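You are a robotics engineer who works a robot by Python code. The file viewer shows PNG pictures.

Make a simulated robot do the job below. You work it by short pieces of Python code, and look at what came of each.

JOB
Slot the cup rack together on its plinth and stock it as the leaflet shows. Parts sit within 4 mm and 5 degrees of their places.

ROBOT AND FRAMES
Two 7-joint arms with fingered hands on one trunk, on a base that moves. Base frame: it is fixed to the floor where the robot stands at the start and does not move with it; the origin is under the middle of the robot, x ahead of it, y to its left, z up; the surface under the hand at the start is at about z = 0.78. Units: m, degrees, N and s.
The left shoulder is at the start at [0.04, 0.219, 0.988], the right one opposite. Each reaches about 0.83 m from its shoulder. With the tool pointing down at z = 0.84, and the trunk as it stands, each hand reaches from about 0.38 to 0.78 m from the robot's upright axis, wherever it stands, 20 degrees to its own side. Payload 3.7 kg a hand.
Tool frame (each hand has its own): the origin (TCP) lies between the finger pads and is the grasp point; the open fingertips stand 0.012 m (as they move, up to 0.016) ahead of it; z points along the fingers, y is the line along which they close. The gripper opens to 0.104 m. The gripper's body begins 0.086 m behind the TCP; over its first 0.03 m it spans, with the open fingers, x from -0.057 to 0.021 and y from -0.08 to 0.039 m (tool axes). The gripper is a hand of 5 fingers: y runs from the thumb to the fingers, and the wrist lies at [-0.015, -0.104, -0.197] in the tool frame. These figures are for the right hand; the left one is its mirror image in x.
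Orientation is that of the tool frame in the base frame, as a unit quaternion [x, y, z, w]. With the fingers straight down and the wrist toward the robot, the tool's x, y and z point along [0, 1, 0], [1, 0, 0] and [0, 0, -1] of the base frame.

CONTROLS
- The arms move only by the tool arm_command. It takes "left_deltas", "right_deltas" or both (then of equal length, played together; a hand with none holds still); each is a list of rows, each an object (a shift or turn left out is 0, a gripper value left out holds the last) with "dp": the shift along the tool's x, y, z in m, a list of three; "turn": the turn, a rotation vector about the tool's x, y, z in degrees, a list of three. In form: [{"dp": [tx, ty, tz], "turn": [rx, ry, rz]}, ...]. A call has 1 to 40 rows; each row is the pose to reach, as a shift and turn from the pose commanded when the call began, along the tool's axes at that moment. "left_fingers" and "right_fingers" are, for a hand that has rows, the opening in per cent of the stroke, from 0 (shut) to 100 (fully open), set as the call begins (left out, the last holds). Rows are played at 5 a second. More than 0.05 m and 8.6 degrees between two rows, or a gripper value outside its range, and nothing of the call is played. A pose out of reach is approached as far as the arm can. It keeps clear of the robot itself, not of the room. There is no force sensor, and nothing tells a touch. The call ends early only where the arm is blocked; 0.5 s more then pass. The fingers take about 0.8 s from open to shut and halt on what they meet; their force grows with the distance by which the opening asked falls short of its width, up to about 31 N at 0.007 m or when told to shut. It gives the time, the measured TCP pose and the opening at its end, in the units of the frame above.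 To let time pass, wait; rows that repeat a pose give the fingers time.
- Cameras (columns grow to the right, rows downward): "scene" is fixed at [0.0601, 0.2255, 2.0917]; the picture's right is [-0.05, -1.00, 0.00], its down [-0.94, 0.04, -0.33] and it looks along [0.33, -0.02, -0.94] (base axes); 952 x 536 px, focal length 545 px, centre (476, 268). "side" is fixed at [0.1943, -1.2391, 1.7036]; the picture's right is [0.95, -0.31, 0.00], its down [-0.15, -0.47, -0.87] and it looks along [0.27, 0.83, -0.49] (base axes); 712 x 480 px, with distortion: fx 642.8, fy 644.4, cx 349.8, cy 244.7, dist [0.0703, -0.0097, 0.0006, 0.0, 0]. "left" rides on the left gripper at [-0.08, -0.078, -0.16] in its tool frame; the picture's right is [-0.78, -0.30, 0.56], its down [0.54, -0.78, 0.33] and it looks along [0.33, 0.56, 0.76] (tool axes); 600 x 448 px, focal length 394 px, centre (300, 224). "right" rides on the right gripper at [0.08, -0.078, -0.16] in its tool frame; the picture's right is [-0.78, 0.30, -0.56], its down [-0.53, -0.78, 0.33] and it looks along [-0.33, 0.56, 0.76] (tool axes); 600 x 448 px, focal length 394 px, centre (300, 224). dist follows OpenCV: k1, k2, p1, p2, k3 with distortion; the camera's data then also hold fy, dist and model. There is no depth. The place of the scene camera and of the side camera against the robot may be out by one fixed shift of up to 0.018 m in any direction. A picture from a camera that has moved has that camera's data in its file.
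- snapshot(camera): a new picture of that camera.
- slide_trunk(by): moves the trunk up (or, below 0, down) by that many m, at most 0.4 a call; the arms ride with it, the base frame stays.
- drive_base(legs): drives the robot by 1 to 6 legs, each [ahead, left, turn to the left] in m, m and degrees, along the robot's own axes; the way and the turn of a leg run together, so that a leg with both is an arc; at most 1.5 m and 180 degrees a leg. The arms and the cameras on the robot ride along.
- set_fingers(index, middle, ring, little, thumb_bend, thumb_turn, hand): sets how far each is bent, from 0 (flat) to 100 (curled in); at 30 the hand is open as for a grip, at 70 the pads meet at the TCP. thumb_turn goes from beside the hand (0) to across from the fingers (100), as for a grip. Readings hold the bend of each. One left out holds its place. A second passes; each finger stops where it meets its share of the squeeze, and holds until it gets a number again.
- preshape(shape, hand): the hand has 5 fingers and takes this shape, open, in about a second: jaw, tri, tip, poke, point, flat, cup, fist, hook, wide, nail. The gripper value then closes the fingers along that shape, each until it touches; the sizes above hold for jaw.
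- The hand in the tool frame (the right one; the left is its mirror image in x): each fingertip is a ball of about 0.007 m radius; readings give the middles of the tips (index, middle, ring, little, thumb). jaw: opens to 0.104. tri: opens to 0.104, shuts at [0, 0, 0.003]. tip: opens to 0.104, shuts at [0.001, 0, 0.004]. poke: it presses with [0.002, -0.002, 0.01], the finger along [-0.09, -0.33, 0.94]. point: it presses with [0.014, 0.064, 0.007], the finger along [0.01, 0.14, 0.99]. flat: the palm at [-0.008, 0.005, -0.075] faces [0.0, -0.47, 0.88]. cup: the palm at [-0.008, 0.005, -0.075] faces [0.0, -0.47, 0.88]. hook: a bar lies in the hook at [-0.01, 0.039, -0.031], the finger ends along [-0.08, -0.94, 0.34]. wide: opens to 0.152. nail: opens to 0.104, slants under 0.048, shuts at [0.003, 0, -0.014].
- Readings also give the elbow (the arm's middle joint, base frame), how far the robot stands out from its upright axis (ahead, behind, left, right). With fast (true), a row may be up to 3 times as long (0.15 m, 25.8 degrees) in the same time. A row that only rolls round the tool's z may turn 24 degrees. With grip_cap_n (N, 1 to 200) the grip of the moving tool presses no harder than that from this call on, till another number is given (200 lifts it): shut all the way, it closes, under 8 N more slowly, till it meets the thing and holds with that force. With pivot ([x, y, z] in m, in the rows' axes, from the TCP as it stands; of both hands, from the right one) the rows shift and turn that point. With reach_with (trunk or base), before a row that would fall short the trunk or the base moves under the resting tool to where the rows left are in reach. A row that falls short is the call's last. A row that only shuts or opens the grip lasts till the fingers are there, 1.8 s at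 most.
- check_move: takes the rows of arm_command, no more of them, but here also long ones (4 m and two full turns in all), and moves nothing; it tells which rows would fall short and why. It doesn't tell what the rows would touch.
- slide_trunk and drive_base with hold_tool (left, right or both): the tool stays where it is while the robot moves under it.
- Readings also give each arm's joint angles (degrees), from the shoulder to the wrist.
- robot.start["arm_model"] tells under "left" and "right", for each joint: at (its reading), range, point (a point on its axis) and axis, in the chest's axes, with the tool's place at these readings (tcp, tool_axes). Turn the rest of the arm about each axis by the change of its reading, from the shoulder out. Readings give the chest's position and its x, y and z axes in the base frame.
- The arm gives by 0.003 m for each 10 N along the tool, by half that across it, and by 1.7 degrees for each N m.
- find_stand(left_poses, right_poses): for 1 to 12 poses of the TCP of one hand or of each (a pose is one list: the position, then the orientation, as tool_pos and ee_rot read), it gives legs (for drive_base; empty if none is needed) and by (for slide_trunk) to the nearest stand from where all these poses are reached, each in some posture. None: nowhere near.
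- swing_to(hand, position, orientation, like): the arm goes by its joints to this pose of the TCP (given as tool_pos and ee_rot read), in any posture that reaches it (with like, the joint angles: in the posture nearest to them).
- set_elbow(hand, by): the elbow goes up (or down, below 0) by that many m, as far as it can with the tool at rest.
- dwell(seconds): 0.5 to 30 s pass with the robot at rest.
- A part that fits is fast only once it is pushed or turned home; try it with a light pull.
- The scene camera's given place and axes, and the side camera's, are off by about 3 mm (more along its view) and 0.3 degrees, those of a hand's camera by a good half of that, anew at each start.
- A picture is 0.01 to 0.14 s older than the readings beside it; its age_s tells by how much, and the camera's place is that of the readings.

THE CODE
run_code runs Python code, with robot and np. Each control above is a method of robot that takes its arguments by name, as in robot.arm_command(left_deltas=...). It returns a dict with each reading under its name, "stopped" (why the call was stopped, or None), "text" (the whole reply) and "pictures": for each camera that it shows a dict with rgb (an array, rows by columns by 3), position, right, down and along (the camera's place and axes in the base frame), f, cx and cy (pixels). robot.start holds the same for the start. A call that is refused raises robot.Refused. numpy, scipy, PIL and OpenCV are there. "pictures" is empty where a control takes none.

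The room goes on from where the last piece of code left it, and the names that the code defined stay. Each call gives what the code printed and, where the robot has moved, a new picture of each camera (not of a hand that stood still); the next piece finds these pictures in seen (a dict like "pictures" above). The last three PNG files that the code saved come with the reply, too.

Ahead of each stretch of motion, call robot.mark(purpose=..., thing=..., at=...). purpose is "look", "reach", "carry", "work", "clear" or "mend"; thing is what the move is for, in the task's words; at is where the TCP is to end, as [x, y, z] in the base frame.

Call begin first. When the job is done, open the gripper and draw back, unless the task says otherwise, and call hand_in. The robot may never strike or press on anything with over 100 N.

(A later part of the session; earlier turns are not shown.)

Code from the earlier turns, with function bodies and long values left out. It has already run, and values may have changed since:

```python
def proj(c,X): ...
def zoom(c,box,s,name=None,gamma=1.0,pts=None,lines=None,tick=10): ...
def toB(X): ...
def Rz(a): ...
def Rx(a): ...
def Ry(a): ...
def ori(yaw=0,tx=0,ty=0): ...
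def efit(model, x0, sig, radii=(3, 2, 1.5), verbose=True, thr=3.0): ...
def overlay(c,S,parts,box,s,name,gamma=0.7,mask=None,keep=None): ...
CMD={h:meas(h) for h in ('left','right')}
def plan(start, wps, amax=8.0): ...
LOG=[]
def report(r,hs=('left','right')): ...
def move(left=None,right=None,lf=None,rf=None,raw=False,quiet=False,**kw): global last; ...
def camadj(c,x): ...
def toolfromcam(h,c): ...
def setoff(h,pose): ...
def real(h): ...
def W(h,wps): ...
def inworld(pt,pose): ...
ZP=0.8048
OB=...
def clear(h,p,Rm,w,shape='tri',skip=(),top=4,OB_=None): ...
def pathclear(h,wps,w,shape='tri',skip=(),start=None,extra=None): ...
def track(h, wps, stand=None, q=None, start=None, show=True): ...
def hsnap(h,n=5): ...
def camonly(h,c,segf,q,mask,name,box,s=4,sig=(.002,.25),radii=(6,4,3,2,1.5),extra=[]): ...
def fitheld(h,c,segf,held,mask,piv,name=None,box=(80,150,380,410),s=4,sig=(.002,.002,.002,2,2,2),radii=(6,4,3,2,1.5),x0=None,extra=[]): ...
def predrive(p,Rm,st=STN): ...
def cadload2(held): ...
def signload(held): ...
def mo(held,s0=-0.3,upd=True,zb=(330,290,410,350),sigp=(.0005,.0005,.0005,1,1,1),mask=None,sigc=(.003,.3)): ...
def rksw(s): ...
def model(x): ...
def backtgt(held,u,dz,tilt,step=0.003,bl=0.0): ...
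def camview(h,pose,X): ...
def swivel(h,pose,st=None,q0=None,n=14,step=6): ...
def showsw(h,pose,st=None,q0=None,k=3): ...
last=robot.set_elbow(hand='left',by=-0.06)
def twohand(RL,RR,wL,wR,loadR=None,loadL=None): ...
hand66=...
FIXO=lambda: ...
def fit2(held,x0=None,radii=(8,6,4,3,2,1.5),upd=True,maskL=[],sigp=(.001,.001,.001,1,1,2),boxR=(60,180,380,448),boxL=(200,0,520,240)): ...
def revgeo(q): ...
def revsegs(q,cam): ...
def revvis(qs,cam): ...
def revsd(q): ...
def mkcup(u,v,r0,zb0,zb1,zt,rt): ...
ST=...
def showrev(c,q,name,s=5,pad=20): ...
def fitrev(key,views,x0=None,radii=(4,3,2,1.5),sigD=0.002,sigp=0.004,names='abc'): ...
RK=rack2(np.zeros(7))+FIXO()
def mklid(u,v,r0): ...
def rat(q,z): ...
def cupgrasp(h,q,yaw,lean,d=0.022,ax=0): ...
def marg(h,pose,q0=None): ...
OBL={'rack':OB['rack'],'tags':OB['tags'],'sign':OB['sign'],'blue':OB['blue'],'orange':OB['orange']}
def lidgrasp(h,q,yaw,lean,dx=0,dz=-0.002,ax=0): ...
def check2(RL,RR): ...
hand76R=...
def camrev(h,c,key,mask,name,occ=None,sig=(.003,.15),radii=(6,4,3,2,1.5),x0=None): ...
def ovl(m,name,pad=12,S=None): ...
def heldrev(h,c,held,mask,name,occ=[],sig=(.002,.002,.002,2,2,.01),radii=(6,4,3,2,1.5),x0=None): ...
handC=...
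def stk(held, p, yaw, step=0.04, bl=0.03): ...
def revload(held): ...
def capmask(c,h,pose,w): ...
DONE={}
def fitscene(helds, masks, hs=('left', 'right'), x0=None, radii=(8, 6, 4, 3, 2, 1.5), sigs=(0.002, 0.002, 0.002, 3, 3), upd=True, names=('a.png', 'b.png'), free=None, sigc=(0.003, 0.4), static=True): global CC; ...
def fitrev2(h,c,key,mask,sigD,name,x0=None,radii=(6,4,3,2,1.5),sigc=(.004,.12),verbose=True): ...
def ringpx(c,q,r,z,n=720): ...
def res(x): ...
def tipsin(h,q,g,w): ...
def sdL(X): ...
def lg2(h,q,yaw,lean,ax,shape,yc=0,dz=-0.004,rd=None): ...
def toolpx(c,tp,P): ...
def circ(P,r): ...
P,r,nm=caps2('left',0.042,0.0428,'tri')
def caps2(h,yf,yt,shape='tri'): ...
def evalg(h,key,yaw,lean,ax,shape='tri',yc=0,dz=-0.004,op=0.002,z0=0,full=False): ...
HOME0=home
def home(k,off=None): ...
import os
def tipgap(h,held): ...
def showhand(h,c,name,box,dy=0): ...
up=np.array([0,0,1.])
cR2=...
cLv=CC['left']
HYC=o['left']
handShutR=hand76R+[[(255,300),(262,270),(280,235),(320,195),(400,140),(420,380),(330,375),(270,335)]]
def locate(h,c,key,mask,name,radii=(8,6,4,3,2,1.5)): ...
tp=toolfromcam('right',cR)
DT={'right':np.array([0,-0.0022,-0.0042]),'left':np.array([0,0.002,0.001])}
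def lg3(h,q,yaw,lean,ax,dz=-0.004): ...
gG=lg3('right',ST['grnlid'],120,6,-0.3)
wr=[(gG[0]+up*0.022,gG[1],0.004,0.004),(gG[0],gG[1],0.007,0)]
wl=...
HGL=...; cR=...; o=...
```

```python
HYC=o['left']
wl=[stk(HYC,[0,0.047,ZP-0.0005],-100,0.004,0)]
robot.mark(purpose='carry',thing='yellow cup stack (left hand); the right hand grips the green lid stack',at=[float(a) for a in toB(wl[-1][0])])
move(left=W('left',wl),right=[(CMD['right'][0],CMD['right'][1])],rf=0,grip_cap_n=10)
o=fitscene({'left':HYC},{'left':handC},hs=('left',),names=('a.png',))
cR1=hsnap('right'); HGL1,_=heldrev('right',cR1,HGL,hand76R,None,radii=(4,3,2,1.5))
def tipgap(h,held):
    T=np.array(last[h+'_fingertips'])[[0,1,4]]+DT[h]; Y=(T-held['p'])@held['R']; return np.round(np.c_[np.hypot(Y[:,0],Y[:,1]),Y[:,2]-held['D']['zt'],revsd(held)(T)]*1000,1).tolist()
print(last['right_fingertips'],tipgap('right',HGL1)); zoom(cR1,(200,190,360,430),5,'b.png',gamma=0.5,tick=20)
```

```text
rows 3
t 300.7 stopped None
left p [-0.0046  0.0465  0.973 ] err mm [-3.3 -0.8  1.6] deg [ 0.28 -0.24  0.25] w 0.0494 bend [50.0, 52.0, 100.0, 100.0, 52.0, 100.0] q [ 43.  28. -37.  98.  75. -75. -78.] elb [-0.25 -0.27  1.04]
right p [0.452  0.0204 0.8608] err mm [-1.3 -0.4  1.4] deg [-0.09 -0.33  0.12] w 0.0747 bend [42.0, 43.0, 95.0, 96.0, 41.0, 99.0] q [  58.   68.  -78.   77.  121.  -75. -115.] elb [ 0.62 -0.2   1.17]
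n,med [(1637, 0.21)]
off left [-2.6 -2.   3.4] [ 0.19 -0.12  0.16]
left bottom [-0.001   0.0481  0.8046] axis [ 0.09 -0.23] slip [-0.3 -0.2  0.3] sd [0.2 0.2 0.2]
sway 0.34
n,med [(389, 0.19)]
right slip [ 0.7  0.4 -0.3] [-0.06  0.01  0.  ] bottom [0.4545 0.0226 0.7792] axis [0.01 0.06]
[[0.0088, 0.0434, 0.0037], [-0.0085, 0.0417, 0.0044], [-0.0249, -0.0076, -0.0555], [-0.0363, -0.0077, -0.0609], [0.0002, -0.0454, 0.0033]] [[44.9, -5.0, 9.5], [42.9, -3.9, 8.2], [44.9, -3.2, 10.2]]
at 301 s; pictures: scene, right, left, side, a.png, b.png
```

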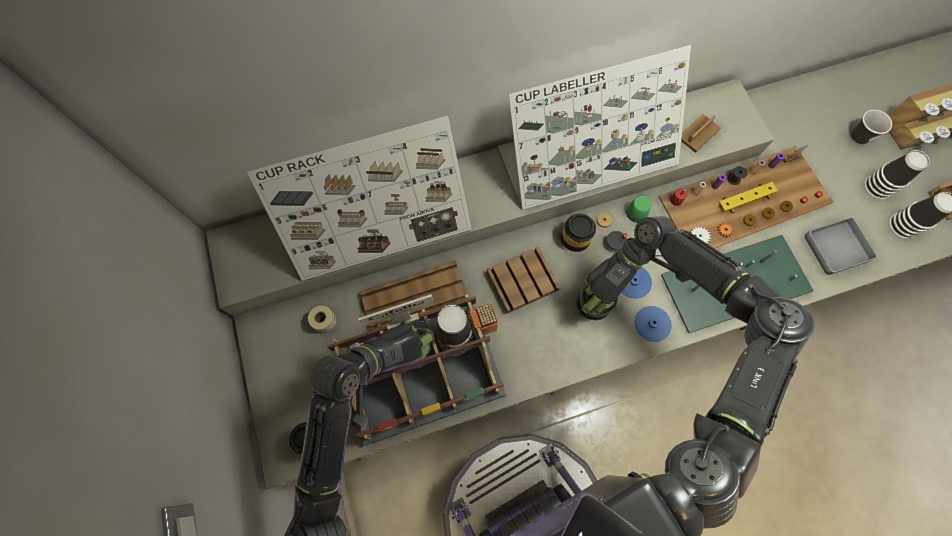

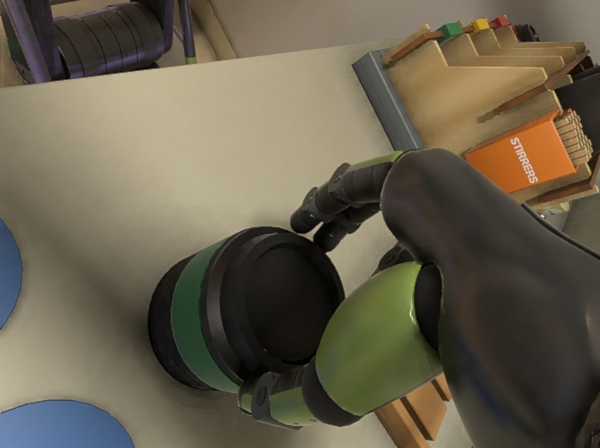

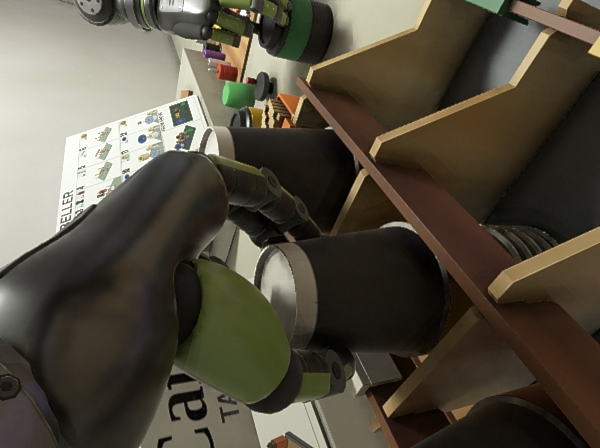

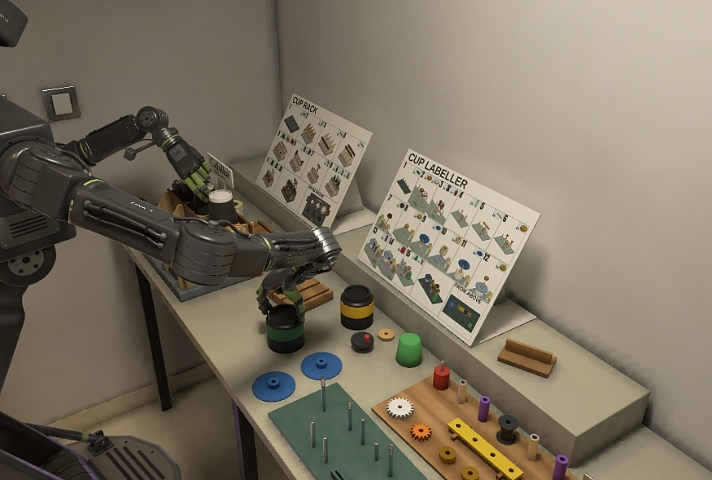

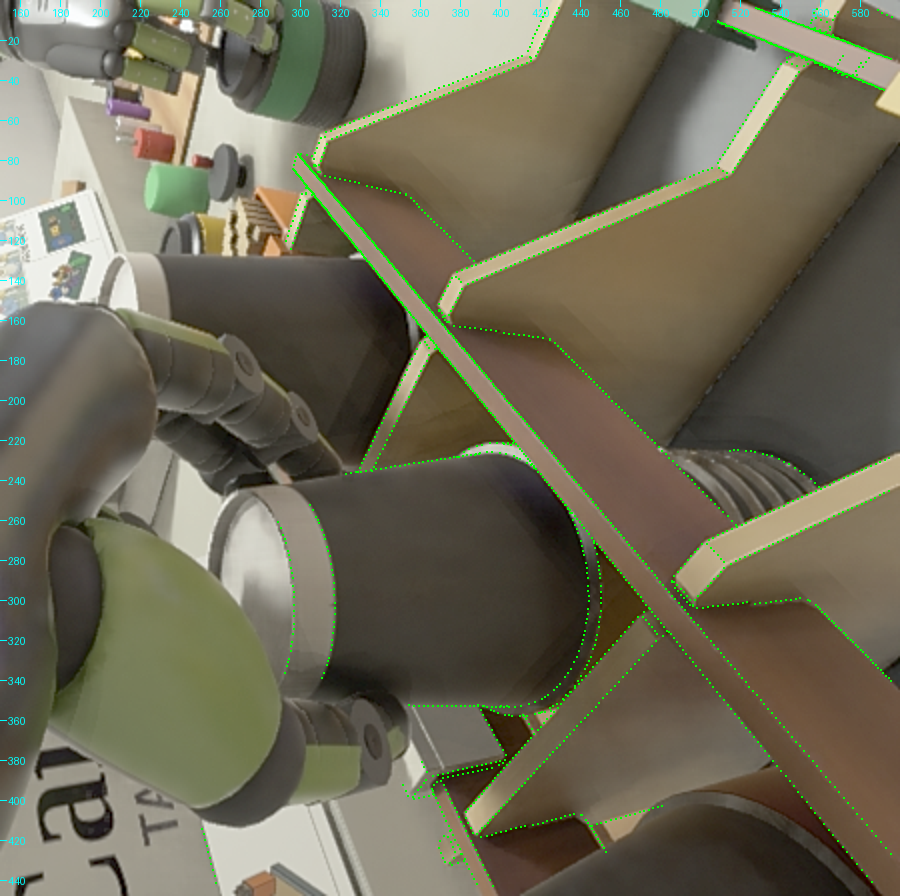

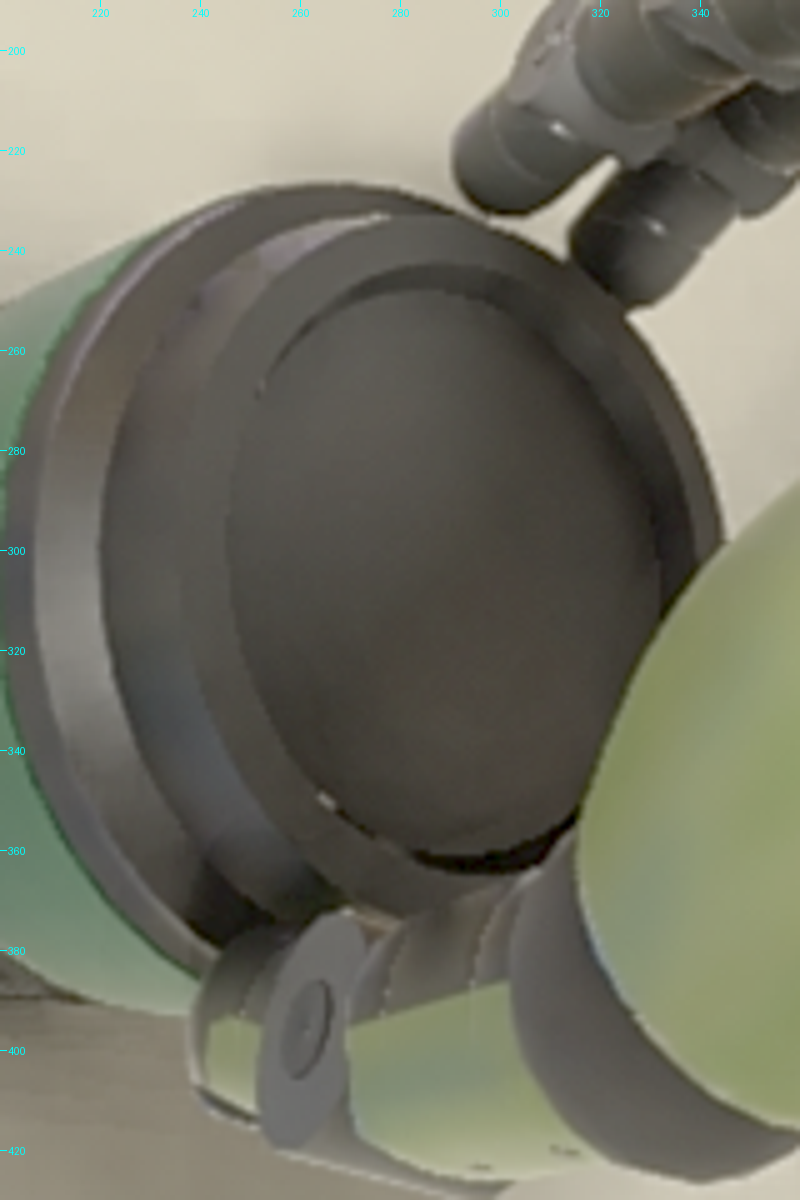

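```python
HYC=o['left']
def cg(h,q,yaw,lean,ax,shape='tri',ztop=0.067,yc=0):
    # true tool pose for a grip on the straight side; the highest fingertip's middle at ztop over the bottom
    Rm=Rz(yaw)@Ry(lean if h=='left' else -lean)@Rx(ax)@ori(0); r0=q['D']['r0']-0.0005; ca=np.cos(np.radians(ax))
    yf=yc+(np.sqrt((r0+0.007)**2-0.009**2) if shape=='tri' else r0+0.007)/ca; yt=(r0+0.008)/ca-yc
    T=np.array([[0.009,yf,0.004],[-0.009,yf,0.004],[0,-yt,0.003]] if shape=='tri' else [[0.002,yf,0.004],[0,-yt,0.003]])
    if h=='left': T[:,0]*=-1
    c=np.array([0,yc,0.0035]); zs=((T-c)@Rm.T)[:,2]; p=q['p']+[0,0,ztop-zs.max()]-Rm@c
    return p,Rm,yf,yt,zs+ztop-zs.max()
def evalc(h,key,yaw,lean,ax,shape='tri',z0=0,op=0.002,full=False,ztop=0.067,yc=0):
    p,Rm,yf,yt,zs=cg(h,home(key),yaw,lean,ax,shape,ztop,yc); P,r,nm=caps2(h,yf+op,yt+op,shape); X=P@Rm.T+p
    d=np.min([sdL(X+[0,0,z+z0])-r for z in (0,0.005,0.01,0.02,0.03,0.04)],0); i=d.argmin()
    if full: return sorted([(round(float(d[nm==n].min())*1000,1),str(n)) for n in set(nm)])[:6],np.round(zs*1000,1).tolist()
    return round(float(d[i])*1000,1),str(nm[i])
for shape,yaws,leans,axs in (('tri',np.r_[120:150:2.5],(4,8,12,16,20),(0,-3,-6,-9,-12)),('tri',np.r_[-60:-25:5,25:65:5],(-10,0,10,20),(0,5,10,15,20)),('tip',np.r_[-60:-25:5,25:65:5],(-15,-5,5,15,25),(0,5,10,15)),('tip',np.r_[120:150:5],(8,16,24),(0,-5,-10,-15))):
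    for z0 in (0,0.005,0.01,0.016):
        out=sorted([(*evalc('right','grnlid',y,l,a,shape,z0),float(y),l,a) for y in yaws for l in leans for a in axs],reverse=True)
        print(shape,z0,out[:3])
```

```text
tri 0 [(-2.5, 'i3', 135.0, 12, -6), (-3.0, 'l1', 132.5, 8, -3), (-3.4, 'm3', 132.5, 12, -6)]
tri 0.005 [(-1.6, 't2', 135.0, 12, -6), (-2.2, 'l1', 135.0, 8, -3), (-2.3, 't3', 137.5, 12, -6)]
tri 0.01 [(-1.2, 't2', 135.0, 12, -9), (-1.5, 't2', 135.0, 8, -3), (-1.6, 't2', 137.5, 16, -9)]
tri 0.016 [(-0.7, 't3', 135.0, 8, -9), (-0.8, 't2', 135.0, 12, -12), (-1.0, 't3', 135.0, 8, -6)]
tri 0 [(-5.4, 'm2', 50.0, 0, 15), (-5.8, 'i2', -45.0, 0, 15), (-5.9, 't2', -50.0, 0, 15)]
tri 0.005 [(-5.4, 'm2', 50.0, 0, 15), (-5.7, 't2', 45.0, 10, 20), (-5.7, 'm2', -50.0, 0, 15)]
tri 0.01 [(-4.9, 't2', 45.0, 10, 20), (-5.4, 'm2', 50.0, 0, 15), (-5.7, 'm2', -50.0, 0, 15)]
tri 0.016 [(-4.3, 'm2', 50.0, 0, 20), (-4.5, 'm2', -50.0, 0, 20), (-4.7, 'i2', 45.0, 10, 20)]
tip 0 [(-0.3, 't3', -45.0, -15, 10), (-1.1, 't3', -50.0, -15, 5), (-1.4, 'i2', -45.0, -15, 5)]
tip 0.005 [(0.2, 'i3', -45.0, -15, 10), (0.1, 'i1', -55.0, -5, 5), (-0.3, 'i1', -50.0, -15, 5)]
tip 0.01 [(0.2, 'i3', -45.0, -15, 10), (0.1, 'i1', -55.0, -5, 5), (-0.3, 'i1', -50.0, -15, 5)]
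tip 0.016 [(1.5, 'i1', -50.0, -15, 10), (0.2, 'i3', -45.0, -15, 10), (0.1, 'i3', -55.0, -5, 10)]
tip 0 [(-2.5, 't2', 135.0, 16, -10), (-3.4, 'l1', 130.0, 8, -5), (-3.8, 't1', 135.0, 8, 0)]
tip 0.005 [(-2.5, 't2', 135.0, 16, -10), (-2.8, 't3', 140.0, 16, -10), (-3.2, 'l1', 135.0, 8, -5)]
tip 0.01 [(-1.2, 'l1', 135.0, 8, -5), (-2.0, 't2', 135.0, 16, -15), (-2.5, 't2', 135.0, 16, -10)]
tip 0.016 [(-0.6, 'l1', 135.0, 8, -10), (-1.1, 't3', 135.0, 8, -5), (-2.0, 't3', 140.0, 16, -15)]
at 301 s; pictures: none, as the robot has not moved
```

```python
def farfit(c,key,mask,name,base=None,sr=0.0015,radii=(4,3,2,1.5,1.2),dr0=0):
    q0=ST[key]; D0=dict(base or q0['D'])
    def mk(x):
        D=dict(D0)
        for k in ('r0','rd0','rd1','ri'): D[k]=D0[k]+x[2]
        for k in ('z1','z2','z3','z4','zt'): D[k]=D0[k]*(1+x[3])
        return dict(q0,p=q0['p']+[x[0],x[1],0],D=D)
    def model(x):
        q=mk(x); return [(c,revsegs(q,c),[],mask,revvis([q],c))]
    x,sdv=efit(model,np.array([0,0,dr0,0]),[.006,.006,sr,.03],radii=radii); q=mk(x)
    print(key,np.round(q['p'],4),'r0',round(q['D']['r0']*1000,2),'zt',round(q['D']['zt']*1000,1),np.round(sdv*1000,2))
    if name:
        P=np.array(proj(c,toB(revsegs(q,c).reshape(-1,3)))); box=(int(P[:,0].min()-8),max(0,int(P[:,1].min()-8)),int(P[:,0].max()+8),int(P[:,1].max()+8))
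        overlay(c,revsegs(q,c),[],box,10,name,keep=revvis([q],c),gamma=0.6)
    return q
qg=farfit(cLv,'grnlid',[],'a.png'); qy=farfit(cLv,'yellid',[],'b.png',base=ST['grnlid']['D'],dr0=-0.003)
```

```text
n,med [(25, 0.06)]
grnlid [0.4542 0.0235 0.7795] r0 41.61 zt 81.9 [ 4.03  0.9   0.33 27.08]
n,med [(18, 0.1)]
yellid [0.4778 0.2022 0.7795] r0 38.28 zt 81.7 [ 5.2   2.7   0.45 30.  ]
at 301 s; pictures: a.png, b.png
```

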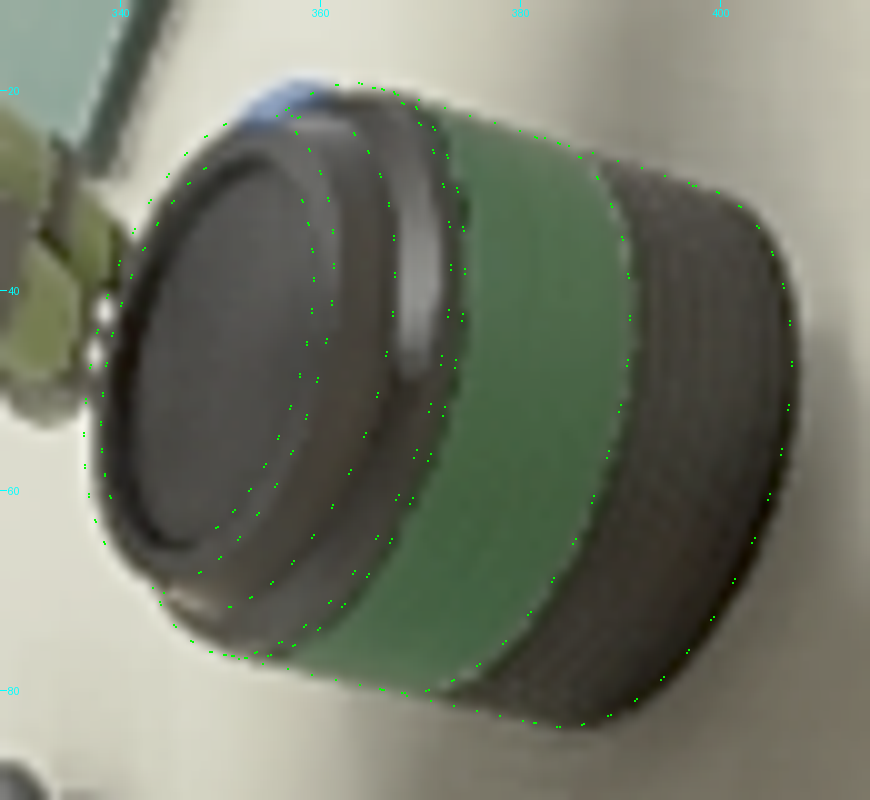

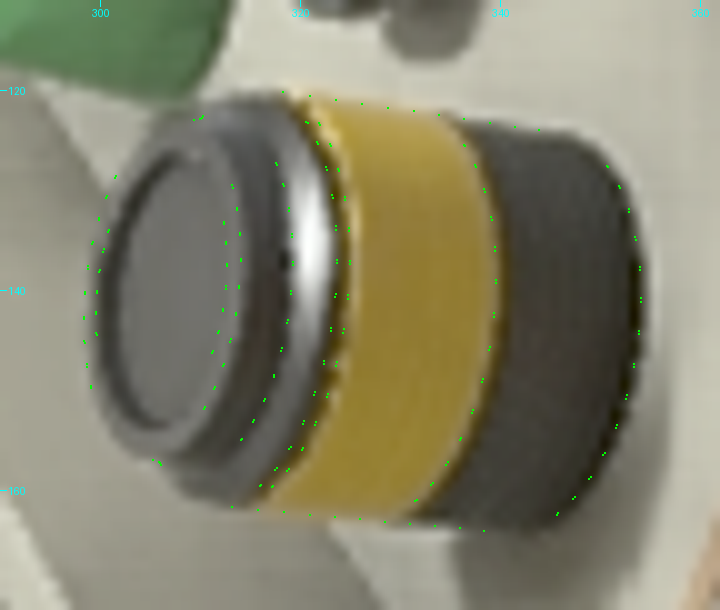

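```python
D=ST['grnlid']['D']; D.update(r0=0.0416)
def stackpts(q):
    a=np.linspace(0,2*np.pi,48,endpoint=False); r=q['D']['r0']
    return np.array([[r*np.cos(t),r*np.sin(t),z] for z in np.linspace(0,0.068,10) for t in a])
def evalt(h,key,yaw,lean,ax,tu=0,tv=0,du=0,dv=0,z0=0,op=0.002,ztop=0.067,full=False):
    q0=dict(ST[key],p=np.zeros(3)); p,Rm,yf,yt,zs=cg(h,q0,yaw,lean,ax,'tri',ztop); P,r,nm=caps2(h,yf+op,yt+op,'tri')
    Rt=Ry(tu)@Rx(-tv); b=HOME0(key)['p']+[du,dv,z0+q0['D']['r0']*np.sin(np.radians(np.hypot(tu,tv)))]
    X=(P@Rm.T+p)@Rt.T+b; d=np.min([sdL(X+[0,0,z])-r for z in (0,0.006,0.014,0.025)],0); i=d.argmin()
    if full:
        Y=stackpts(q0)@Rt.T+b; return sorted([(round(float(d[nm==n].min())*1000,1),str(n)) for n in set(nm)])[:6],np.round(zs*1000,1).tolist(),'stack-rack',round(float(OBL['rack'](Y).min())*1000,1),'tag',round(float(OBL['tags'](Y).min())*1000,1)
    return round(float(d[i])*1000,1),str(nm[i])
for tu,du in ((0,0),(0,-0.0015),(-1.5,-0.001),(-2.5,-0.0005)):
    for z0 in (0,0.004,0.008):
        out=sorted([(*evalt('right','grnlid',y,l,a,tu,0,du,0.0012,z0),float(y),l,a) for y in np.r_[120:142:2.5] for l in (2,5,8,11,14) for a in (0,-2,-4,-6,-8)],reverse=True)
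        print(tu,du,z0,out[0],evalt('right','grnlid',*out[0][2:],tu,0,du,0.0012,z0,full=True))
```

```text
0 0 0 (-2.7, 'i3', 135.0, 11, -6) ([(-2.7, 'i3'), (-2.0, 'l1'), (-2.0, 't1'), (-1.8, 't2'), (-1.7, 'm3'), (-1.0, 'l2')], [54.4, 57.8, 67.0], 'stack-rack', -0.0, 'tag', 0.3)
0 0 0.004 (-1.8, 't2', 135.0, 11, -6) ([(-1.8, 't2'), (-1.4, 'i3'), (-1.1, 't1'), (-1.0, 't3'), (-0.7, 'l1'), (-0.0, 'm3')], [54.4, 57.8, 67.0], 'stack-rack', 3.7, 'tag', 0.3)
0 0 0.008 (-1.2, 't2', 135.0, 8, -4) ([(-1.2, 't2'), (-1.1, 'l1'), (-0.8, 't3'), (-0.6, 't1'), (-0.1, 'l2'), (3.1, 'i3')], [58.1, 60.6, 67.0], 'stack-rack', 3.7, 'tag', 0.3)
0 -0.0015 0 (-2.2, 'l1', 135.0, 11, -4) ([(-2.2, 'l1'), (-2.1, 't1'), (-1.9, 'i3'), (-1.3, 'm3'), (-1.2, 'l2'), (-0.9, 't2')], [57.7, 61.1, 67.0], 'stack-rack', -0.0, 'tag', 0.3)
0 -0.0015 0.004 (-1.4, 't1', 135.0, 11, -4) ([(-1.4, 't1'), (-0.9, 't2'), (-0.7, 'l1'), (-0.7, 't3'), (0.3, 'l2'), (0.4, 'i3')], [57.7, 61.1, 67.0], 'stack-rack', 3.7, 'tag', 0.3)
0 -0.0015 0.008 (-0.4, 't3', 135.0, 11, -6) ([(-0.4, 't3'), (-0.3, 't2'), (0.0, 'l1'), (1.0, 'i3'), (1.0, 'l2'), (1.4, 't1')], [54.4, 57.8, 67.0], 'stack-rack', 3.7, 'tag', 0.3)
-1.5 -0.001 0 (-1.7, 'i3', 135.0, 14, -4) ([(-1.7, 'i3'), (-1.7, 'm3'), (-0.8, 'l1'), (-0.7, 't1'), (-0.5, 't3'), (-0.2, 't2')], [57.3, 61.7, 67.0], 'stack-rack', -0.0, 'tag', 0.3)
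-1.5 -0.001 0.004 (-0.5, 't3', 135.0, 14, -4) ([(-0.5, 't3'), (-0.1, 't2'), (0.4, 't1'), (0.5, 'i3'), (1.0, 'l1'), (2.0, 'l2')], [57.3, 61.7, 67.0], 'stack-rack', 2.6, 'tag', 0.3)
-1.5 -0.001 0.008 (-0.2, 't3', 135.0, 14, -6) ([(-0.2, 't3'), (0.6, 't2'), (1.1, 'i3'), (2.0, 'l1'), (2.5, 'm3'), (3.0, 'l2')], [54.0, 58.4, 67.0], 'stack-rack', 2.6, 'tag', 0.3)
-2.5 -0.0005 0 (-0.8, 't3', 135.0, 14, -2) ([(-0.8, 't3'), (-0.6, 'l1'), (-0.5, 't1'), (-0.1, 'i3'), (0.2, 't2'), (0.4, 'l2')], [60.6, 64.9, 67.0], 'stack-rack', -0.0, 'tag', 0.3)
-2.5 -0.0005 0.004 (-0.5, 't3', 135.0, 14, -4) ([(-0.5, 't3'), (0.4, 'l1'), (0.6, 'i3'), (1.0, 't2'), (1.4, 'l2'), (1.8, 'm3')], [57.3, 61.7, 67.0], 'stack-rack', 2.0, 'tag', 0.3)
-2.5 -0.0005 0.008 (0.3, 't2', 132.5, 14, -6) ([(0.3, 't2'), (0.4, 'l1'), (1.1, 't3'), (1.4, 'l2'), (2.1, 'm3'), (2.2, 'i3')], [54.0, 58.4, 67.0], 'stack-rack', 2.0, 'tag', 0.3)
at 301 s; pictures: none, as the robot has not moved
```

```python
HGL=HGL1; qYC=inworld(HYC,real('left')); qYC['p'][2]=ZP; qYC['R']=np.eye(3)
print(clear('left',*real('left'),0.066))
robot.mark(purpose='clear',thing='yellow cup stack (left hand); the right hand lifts the green lid stack',at=[float(a) for a in toB(real('left')[0])])
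pr,Rr=CMD['right']
move(left=[CMD['left']],right=[(pr+up*z,Rr) for z in (0.002,0.006,0.010,0.012)],lf=62,raw=True,grip_cap_n=4)
tA=last['t']; cR2=hsnap('right'); HGL2,_=heldrev('right',cR2,HGL,hand76R,'b.png',sig=(.002,.002,.006,2,2,.01),radii=(8,6,4,3,2,1.5))
print(last['right_fingertips'],tipgap('right',HGL2))
o2=fitscene({},{'left':hand66},hs=('left',),names=('a.png',),free={'yelcup':qYC})
```

```text
[(17.1, 'grncup', 'm2'), (20.1, 'sign', 'l1'), (21.8, 'redcup', 't2'), (32.1, 'rack', 'i3')]
rows 4
t 302.0 stopped None
left p [-0.0044  0.0467  0.973 ] err mm [-3.1 -0.5  1.6] deg [ 0.02 -0.21  0.35] w 0.0646 bend [45.0, 45.0, 96.0, 98.0, 45.0, 99.0] q [ 42.  28. -37.  98.  75. -75. -78.] elb [-0.25 -0.27  1.04]
right p [0.4529 0.0208 0.8724] err mm [-0.5 -0.   1. ] deg [-0.09 -0.33  0.12] w 0.0569 bend [48.0, 49.0, 97.0, 98.0, 47.0, 100.0] q [  61.   69.  -81.   78.  122.  -76. -114.] elb [ 0.62 -0.2   1.18]
n,med [(259, 0.57)]
right slip [-1.  -2.3 -6. ] [ 0.27 -1.7   0.  ] bottom [0.4558 0.0207 0.7852] axis [-1.69 -0.21]
[[0.0099, 0.0364, 0.0036], [-0.009, 0.0343, 0.0047], [-0.0247, -0.0074, -0.0592], [-0.0359, -0.0084, -0.0653], [-0.0005, -0.0358, 0.0028]] [[35.9, 1.9, 2.9], [34.1, 3.0, 3.0], [37.5, 2.3, 4.4]]
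n,med [(1680, 0.2)]
off left [-2.4 -2.1  3.3] [ 0.12 -0.1   0.45]
yelcup bottom [-0.0013  0.0476  0.8038] axis [0.19 0.02] slip [-0.3 -0.4 -1. ] sd [0.2 0.1 0.2]
sway 0.34
at 302 s; pictures: scene, right, left, side, b.png, a.png
```

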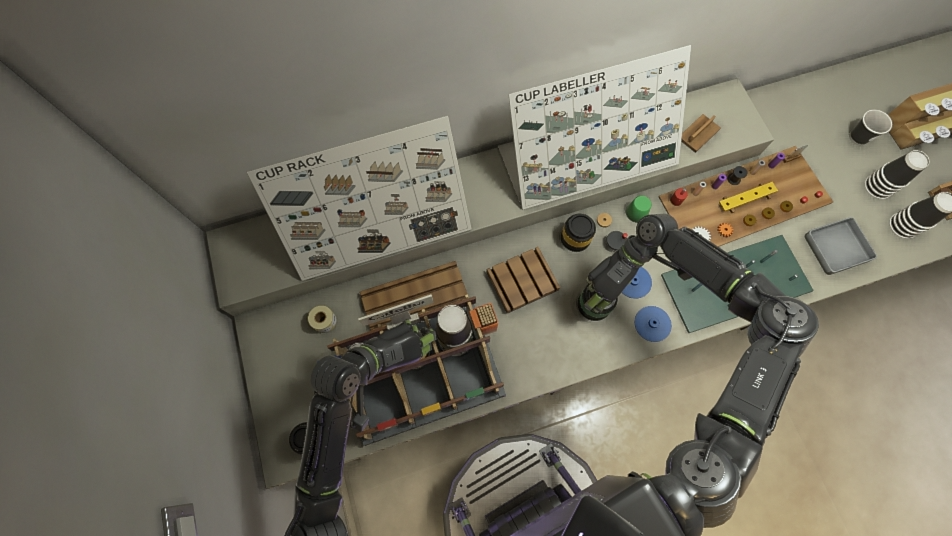

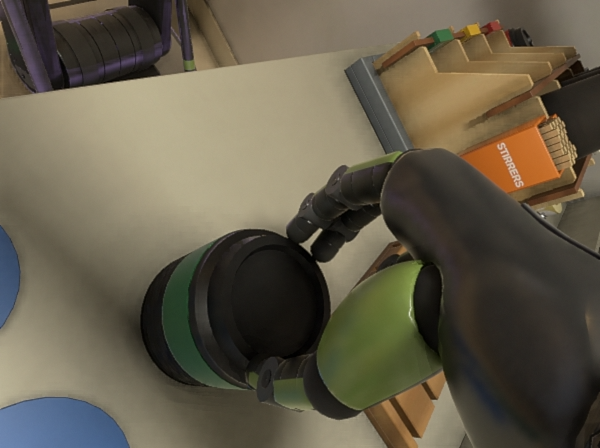

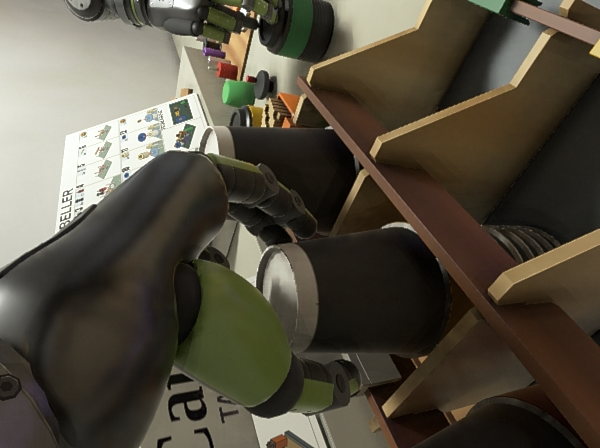

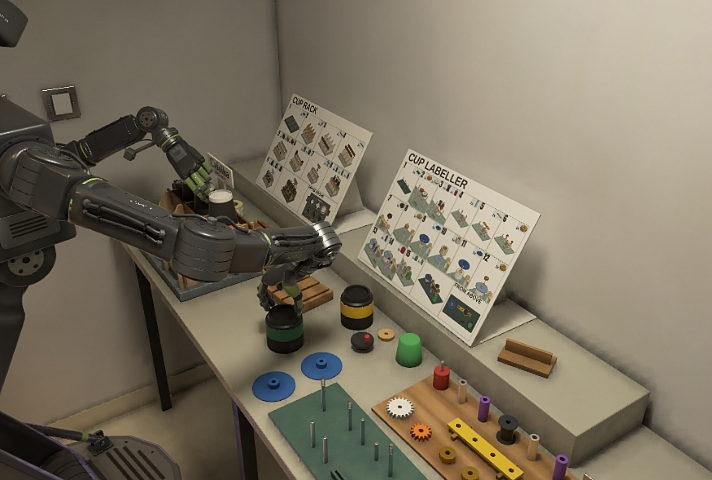

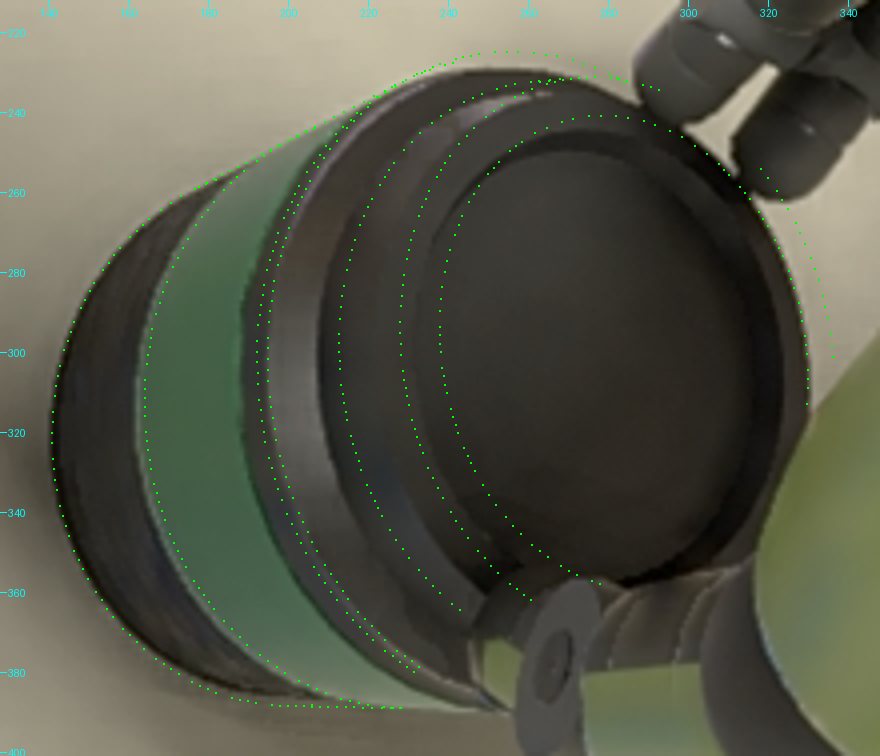

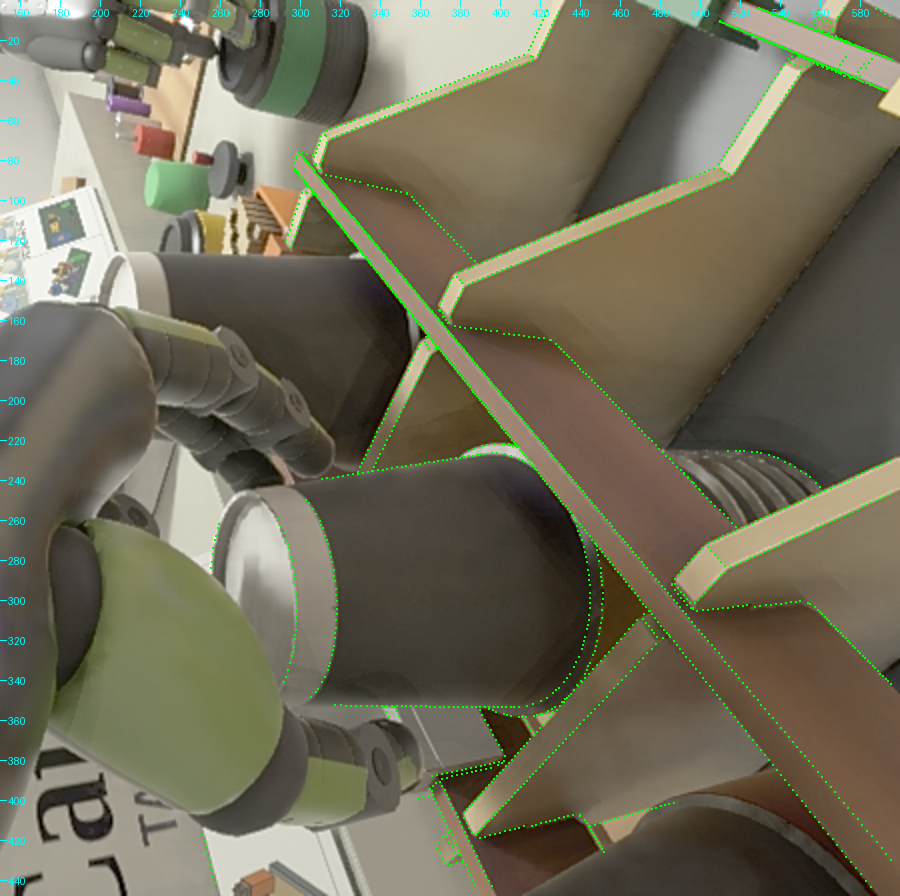

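```python
q=o2['yelcup']; q['R']=np.eye(3); q['p'][2]=ZP; DONE['yelcup']=q; OB['yelcup']=revsd(q)
from scipy.optimize import differential_evolution
SP=stackpts(ST['grnlid'])
def evalx(h,key,shape,x,z0,opf=0.002,opt=0.002,full=False,ztop=0.066,dv=0.0012):
    yaw,lean,ax,tu,du,yc=x
    q0=dict(ST[key],p=np.zeros(3)); p,Rm,yf,yt,zs=cg(h,q0,yaw,lean,ax,shape,ztop,yc); P,r,nm=caps2(h,yf+opf,yt+opt,shape)
    Rt=Ry(tu); b=HOME0(key)['p']+[du,dv,z0+q0['D']['r0']*np.sin(np.radians(abs(tu)))]
    X=(P@Rm.T+p)@Rt.T+b; d=np.min([sdL(X+[0,0,z])-r for z in (0,0.008,0.02)],0)
    ds=0.047-q0['D']['r0']-max(abs(du),abs(du+0.068*np.sin(np.radians(tu))))
    if full: return sorted([(round(float(d[nm==n].min())*1000,1),str(n)) for n in set(nm)])[:6],np.round(zs*1000,1).tolist(),round(ds*1000,1)
    return min(d.min(),ds)
for shape,yr,ar,lr in (('tri',(115,145),(-12,2),(0,25)),('tip',(115,145),(-12,2),(0,25)),('tip',(-70,-25),(-2,14),(-25,15)),('tip',(20,60),(-2,14),(-5,30)),('tri',(-70,-25),(-2,14),(-25,15)),('tri',(20,60),(-2,14),(-5,30))):
    for z0 in (0.003,0.008):
        s=differential_evolution(lambda x:-evalx('right','grnlid',shape,x,z0),[yr,lr,ar,(-2.5,2.5),(-0.0015,0.0015),(-0.005,0.005)],maxiter=25,popsize=8,seed=1,polish=False,tol=0)
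        print(shape,z0,np.round(s.x*[1,1,1,1,1000,1000],1),evalx('right','grnlid',shape,s.x,z0,full=True))
```

```text
tri 0.003 [132.8  15.   -2.9  -2.4  -1.3  -4. ] ([(0.8, 't3'), (0.9, 'l1'), (1.0, 't2'), (1.1, 'i3'), (1.5, 'm3'), (1.9, 'l2')], [58.0, 62.6, 66.0], np.float64(1.2))
tri 0.008 [132.5  13.7  -5.9  -2.2  -1.4  -4.8] ([(1.2, 'm3'), (1.4, 'l1'), (1.4, 't2'), (1.5, 't3'), (1.6, 'i3'), (2.4, 'l2')], [53.2, 57.5, 66.0], np.float64(1.4))
tip 0.003 [133.9  16.9  -6.6  -2.4  -0.9  -4.8] ([(0.8, 't3'), (1.0, 'i3'), (1.0, 't2'), (2.1, 'l1'), (3.1, 'l2'), (5.4, 't1')], [53.6, 66.0], np.float64(1.7))
tip 0.008 [134.3  15.9 -10.5  -2.4  -0.4  -4.3] ([(1.3, 'i3'), (1.3, 't2'), (1.3, 't3'), (2.4, 'l1'), (3.4, 'l2'), (4.2, 'i2')], [47.2, 66.0], np.float64(2.1))
tip 0.003 [-50.8 -16.1   2.   -2.1  -0.3   4.3] ([(2.3, 'i2'), (2.3, 't3'), (2.4, 'i1'), (3.0, 'i3'), (18.0, 't2'), (21.8, 'r1')], [66.0, 63.2], np.float64(2.6))
tip 0.008 [-51.8 -15.    4.3  -2.2   0.4   4.8] ([(3.1, 'i2'), (3.1, 't3'), (3.3, 'i1'), (3.5, 'i3'), (18.8, 't2'), (24.1, 'm1')], [66.0, 59.4], np.float64(3.1))
tip 0.003 [42.6  8.3  5.4  2.4  1.5  5. ] ([(0.7, 'i1'), (0.7, 'i3'), (0.8, 't3'), (1.5, 'l1'), (1.6, 'l2'), (1.7, 'i2')], [66.0, 58.2], np.float64(1.0))
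tip 0.008 [43.1  7.3  8.   2.5  0.8  4.6] ([(1.2, 'i1'), (1.2, 'i3'), (1.4, 'l2'), (1.4, 't3'), (1.9, 'l1'), (2.2, 'i2')], [66.0, 53.7], np.float64(1.6))
tri 0.003 [-48.2  -4.9   9.3  -2.3  -1.    3.9] ([(-3.3, 'm1'), (-3.3, 't3'), (-3.2, 'i2'), (-3.2, 'i3'), (-3.2, 'm2'), (-2.4, 'm3')], [66.0, 64.5, 50.5], np.float64(1.7))
tri 0.008 [-48.4  -3.9  10.8  -2.5  -1.    3.3] ([(-3.1, 'i2'), (-3.1, 'i3'), (-3.1, 't3'), (-2.5, 'm2'), (-2.0, 'i1'), (-2.0, 'm1')], [66.0, 64.8, 48.0], np.float64(1.5))
tri 0.003 [46.9 11.1 11.8  2.5 -0.3  4.9] ([(-3.2, 'm2'), (-3.2, 't3'), (-2.9, 'i1'), (-2.9, 'm3'), (-2.3, 'i2'), (-1.5, 'i3')], [62.5, 66.0, 45.5], np.float64(2.7))
tri 0.008 [47.5 10.  13.8  2.5 -1.1  4.8] ([(-2.8, 'i2'), (-2.7, 't3'), (-2.5, 'm2'), (-2.5, 'm3'), (-2.1, 'i3'), (-1.8, 'i1')], [62.9, 66.0, 42.0], np.float64(3.6))
at 302 s; pictures: none, as the robot has not moved
```

```python
def caps3(h,yf,yt):
    P,r,nm=caps2('right',yf,yt,'tri'); k=np.array([n[0] not in 'rl' for n in nm]); P,r,nm=P[k],r[k],nm[k]; t=np.linspace(0,1,7)[:,None]
    for n,x,dz,s in (('r',-0.029,0,1.0),('l',-0.047,-0.006,0.82)):
        M=np.array([x,0.024,-0.068+dz]); Pp=M+s*np.array([0,0.039,0.025]); Dd=Pp+s*np.array([0,0.014,0.021]); T=Dd+s*np.array([0,0.005,0.016])
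        for j,(a,b,rr) in enumerate(((M,Pp,0.01),(Pp,Dd,0.009),(Dd,T,0.008))): P=np.r_[P,a*(1-t)+b*t]; r=np.r_[r,[rr]*7]; nm=np.r_[nm,[n+str(j+1)]*7]
    if h=='left': P=P*[-1,1,1]
    return P,r,nm
def evalx(h,key,x,z0,opf=0.0035,opt=0.0,full=False,ztop=0.066,dv=0.0012,caps=caps3):
    yaw,lean,ax,tu,du,yc=x
    q0=dict(ST[key],p=np.zeros(3)); p,Rm,yf,yt,zs=cg(h,q0,yaw,lean,ax,'tri',ztop,yc); P,r,nm=caps(h,yf+opf,yt+opt)
    Rt=Ry(tu); b=HOME0(key)['p']+[du,dv,z0+q0['D']['r0']*np.sin(np.radians(abs(tu)))]
    X=(P@Rm.T+p)@Rt.T+b; d=np.min([sdL(X+[0,0,z])-r for z in (0,0.008,0.02)],0)
    ds=0.047-q0['D']['r0']-max(abs(du),abs(du+0.068*np.sin(np.radians(tu))))
    if full: return sorted([(round(float(d[nm==n].min())*1000,1),str(n)) for n in set(nm)])[:7],np.round(zs*1000,1).tolist(),round(float(ds)*1000,1)
    return min(d.min(),ds)
for caps in (caps3,caps2):
  for ycr in ((-0.0007,-0.0006),(-0.006,0)):
    for z0 in (0.003,0.007):
        s=differential_evolution(lambda x:-evalx('right','grnlid',x,z0,caps=caps),[(115,145),(0,25),(-6,2),(-2.0,2.5),(-0.0015,0.0015),ycr],maxiter=25,popsize=8,seed=1,polish=False,tol=0)
        print(caps.__name__,z0,np.round(s.x*[1,1,1,1,1000,1000],1),evalx('right','grnlid',s.x,z0,full=True,caps=caps))
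r=robot.snapshot(camera='right'); print(r['t'],r.get('right_gripper_width'),r.get('right_bend'))
```

```text
caps3 0.003 [131.6   8.7  -2.   -1.9  -1.5  -0.7] ([(1.6, 't2'), (1.9, 'm3'), (2.2, 'i3'), (2.4, 't1'), (2.4, 't3'), (6.2, 'wrist'), (8.3, 'r3')], [60.4, 63.1, 66.0], 1.7)
caps3 0.007 [131.    6.4  -3.9  -1.9  -1.1  -0.7] ([(2.0, 't2'), (2.1, 'm3'), (2.8, 't3'), (3.2, 'i3'), (4.5, 'wrist'), (5.2, 't1'), (7.5, 'r3')], [57.4, 59.4, 66.0], 2.0)
caps3 0.003 [131.5   8.1  -1.8  -2.   -1.   -5.8] ([(2.1, 't2'), (2.2, 'm3'), (2.6, 'i3'), (2.6, 't3'), (4.8, 't1'), (6.8, 'wrist'), (7.0, 'r3')], [60.8, 63.4, 66.0], 2.1)
caps3 0.007 [131.8   7.5  -3.8  -2.   -0.6  -5.5] ([(2.4, 't2'), (2.5, 'm3'), (2.6, 't3'), (3.0, 'i3'), (5.9, 'r3'), (7.1, 't1'), (7.9, 'wrist')], [57.5, 59.8, 66.0], 2.5)
caps2 0.003 [134.   14.6  -2.3  -1.9  -1.5  -0.7] ([(0.6, 'i3'), (0.6, 'l1'), (0.7, 't1'), (0.7, 't2'), (1.3, 't3'), (1.6, 'l2'), (2.4, 'm3')], [59.0, 63.5, 66.0], 1.7)
caps2 0.007 [134.   14.5  -4.1  -1.9  -1.5  -0.7] ([(1.5, 't3'), (1.6, 'i3'), (1.6, 't2'), (1.7, 'l1'), (2.7, 'l2'), (3.4, 'm3'), (3.4, 't1')], [56.2, 60.7, 66.0], 1.6)
caps2 0.003 [133.2  14.4  -1.2  -1.9  -1.5  -5.5] ([(1.6, 't3'), (1.7, 't2'), (2.0, 'l1'), (2.2, 'i3'), (2.6, 't1'), (3.0, 'l2'), (4.1, 'm3')], [60.8, 65.2, 66.0], 1.7)
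caps2 0.007 [133.2  13.5  -4.   -2.   -0.9  -5.8] ([(2.0, 'i3'), (2.0, 't2'), (2.0, 't3'), (2.4, 'l1'), (3.3, 'm3'), (3.4, 'l2'), (5.9, 't1')], [56.4, 60.6, 66.0], 2.2)
Traceback (most recent call last):
  File "code280", line 21, in <module>
    r=robot.snapshot(camera='right'); print(r['t'],r.get('right_gripper_width'),r.get('right_bend'))
                                            ~^^^^^
KeyError: 't'
at 302 s; pictures: none, as the robot has not moved
```

```python
def lidD(r0): 
    D=dict(ST['grnlid']['D']); d=r0-D['r0']
    for k in ('r0','rd0','rd1','ri'): D[k]+=d
    return D
ST['yellid']=dict(ST['yellid'],D=lidD(0.0388)); ST['redlid']=dict(ST['redlid'],D=lidD(0.0336))
for k in ('yellid','redlid'): OB[k]=revsd(ST[k])
for h,key,opts in (('left','redlid',(((-150,-115),(0,25),(-8,2)),((-115,-75),(0,35),(-8,8)),((-70,-25),(0,25),(-2,12)),((-25,25),(0,25),(0,14)))),('right','yellid',(((115,150),(0,25),(-6,2)),((25,70),(0,25),(-2,12))))):
    for yr,lr,ar in opts:
        for caps,opf,opt in ((caps2,0.002,0.002),(caps3,0.0035,0)):
            s=differential_evolution(lambda x:-evalx(h,key,x,0,opf,opt,dv=0,caps=caps),[yr,lr,ar,(-0.01,0.01),(-0.0001,0.0001),(-0.0007,-0.0006)],maxiter=15,popsize=6,seed=1,polish=False,tol=0)
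            g=cg(h,HOME0(key),*s.x[:3],'tri',0.066)[:2]
            print(key,caps.__name__,np.round(s.x[:3],1),evalx(h,key,s.x,0,opf,opt,full=True,dv=0,caps=caps),marg(h,g))
```

```text
redlid caps2 [-131.4   14.5   -7.5] ([(-0.2, 't2'), (-0.1, 'i2'), (0.0, 'i3'), (0.0, 'l1'), (1.0, 'l2'), (1.5, 't3'), (1.9, 'm3')], [52.6, 57.1, 66.0], 13.4) (22, [-0.29, -0.3, 1.05])
redlid caps3 [-129.4    0.    -1.9] ([(2.9, 'i3'), (2.9, 'm3'), (2.9, 't1'), (3.7, 't2'), (4.5, 't3'), (4.7, 'wrist'), (5.7, 'r3')], [62.3, 62.3, 66.0], 13.4) (11, [-0.26, -0.25, 1.06])
redlid caps2 [-113.8    2.5   -3.9] ([(-3.7, 'm3'), (-3.7, 't2'), (-3.4, 'l1'), (-2.9, 't3'), (-1.1, 'l2'), (-0.1, 'l3'), (0.8, 'm2')], [59.1, 59.9, 66.0], 13.3) (20, [-0.27, -0.28, 1.05])
redlid caps3 [-115.     0.3   -0.8] ([(-2.5, 'm3'), (-2.5, 't2'), (-1.7, 't3'), (-0.4, 'l1'), (-0.0, 't1'), (2.3, 'palm'), (3.9, 'm2')], [63.8, 63.9, 66.0], 13.4) (17, [-0.27, -0.27, 1.05])
redlid caps2 [-45.4   4.7  12. ] ([(-1.2, 'i1'), (-1.0, 'l1'), (-1.0, 'm1'), (-1.0, 'm2'), (-0.2, 'i2'), (-0.2, 'm3'), (0.0, 'l2')], [64.5, 66.0, 49.3], 13.4) (33, [-0.29, -0.43, 1.0])
redlid caps3 [-40.2  20.1   6.4] ([(-10.0, 'r1'), (-9.7, 'i1'), (-9.6, 'l3'), (-9.0, 'r2'), (-8.7, 'i2'), (-2.0, 'l2'), (-2.0, 'm2')], [59.8, 66.0, 55.4], 13.4) (23, [-0.26, -0.44, 0.98])
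redlid caps2 [-24.2  23.5   5.3] ([(-8.0, 'm1'), (-8.0, 't3'), (-7.7, 'm2'), (-6.9, 'm3'), (-5.3, 'i1'), (-3.1, 'i2'), (1.7, 't2')], [58.8, 66.0, 56.5], 13.3) (20, [-0.21, -0.43, 0.95])
redlid caps3 [1.  1.6 6.8] ([(-10.1, 'l1'), (-10.1, 'm1'), (-9.9, 'm3'), (-9.8, 'm2'), (-9.8, 'r1'), (-9.6, 'i1'), (-9.1, 'l2')], [65.5, 66.0, 57.2], 13.3) (21, [-0.18, -0.43, 0.94])
yellid caps2 [133.5  11.6  -5.3] ([(-1.3, 'i3'), (-1.3, 't2'), (-1.2, 'l1'), (-1.2, 't1'), (-0.2, 'l2'), (-0.2, 'm3'), (-0.2, 't3')], [55.0, 58.6, 66.0], 8.1) (38, [0.36, -0.07, 1.12])
yellid caps3 [134.    3.2  -1.3] ([(0.9, 'i3'), (1.0, 't1'), (1.0, 'wrist'), (1.5, 't2'), (1.9, 'm3'), (2.3, 't3'), (4.4, 'r3')], [62.5, 63.5, 66.0], 8.1) (34, [0.34, -0.07, 1.12])
yellid caps2 [47.9  2.4 11.9] ([(-3.3, 'i1'), (-3.3, 'l1'), (-3.3, 'm2'), (-3.1, 'm1'), (-2.5, 'm3'), (-2.3, 'i2'), (-2.3, 'l2')], [65.2, 66.0, 47.5], 8.2) (35, [0.4, -0.16, 1.0])
yellid caps3 [47.  22.8  0.2] ([(-10.5, 'r1'), (-10.4, 'i2'), (-9.5, 'r2'), (-8.9, 'i1'), (-8.9, 'l3'), (-7.7, 'm1'), (-7.1, 'i3')], [59.0, 66.0, 63.2], 8.2) (25, [0.32, -0.13, 1.02])
at 302 s; pictures: none, as the robot has not moved
```

```python
robot.mark(purpose='mend',thing='green lid stack',at=[float(a) for a in toB(real('right')[0]-up*0.022)])
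def setf(h,**kw):
    global last
    r=robot.set_fingers(hand=h,**kw); last=r; LOG.append(r['text']); report(r,(h,)); print(r[h+'_fingertips']); return r
setf('right',index=30,middle=30,ring=10,little=10,thumb_bend=30)
cR=hsnap('right')
handWR=[[(600,250),(450,135),(385,120),(330,135),(295,165),(285,200),(305,240),(360,262),(308,350),(265,372),(232,385),(222,420),(240,448),(600,448)]]
locate('right',cR,'grnlid',handWR,'a.png')
```

```text
t 303.3 stopped None
right p [0.4527 0.0208 0.8726] err mm [-0.6 -0.1  1.2] deg [-0.09 -0.33  0.01] w 0.0646 bend [46.0, 42.0, 92.0, 94.0, 37.0, 100.0] q [  61.   69.  -81.   78.  122.  -76. -114.] elb [ 0.62 -0.2   1.18]
[[0.0049, 0.0379, 0.0044], [-0.0113, 0.0432, 0.0053], [-0.0255, -0.0073, -0.0502], [-0.0373, -0.0089, -0.0593], [-0.0045, -0.041, 0.004]]
n,med [(253, 0.53)]
grnlid [0.461  0.0248 0.7795] [ 7.2  2.5 -7.5] [-0.06  0.09  0.01]
off right [ -1.1  -0.2 -10.2] [-0.15 -0.39  0.17]
at 303 s; pictures: scene, right, side, a.png
```

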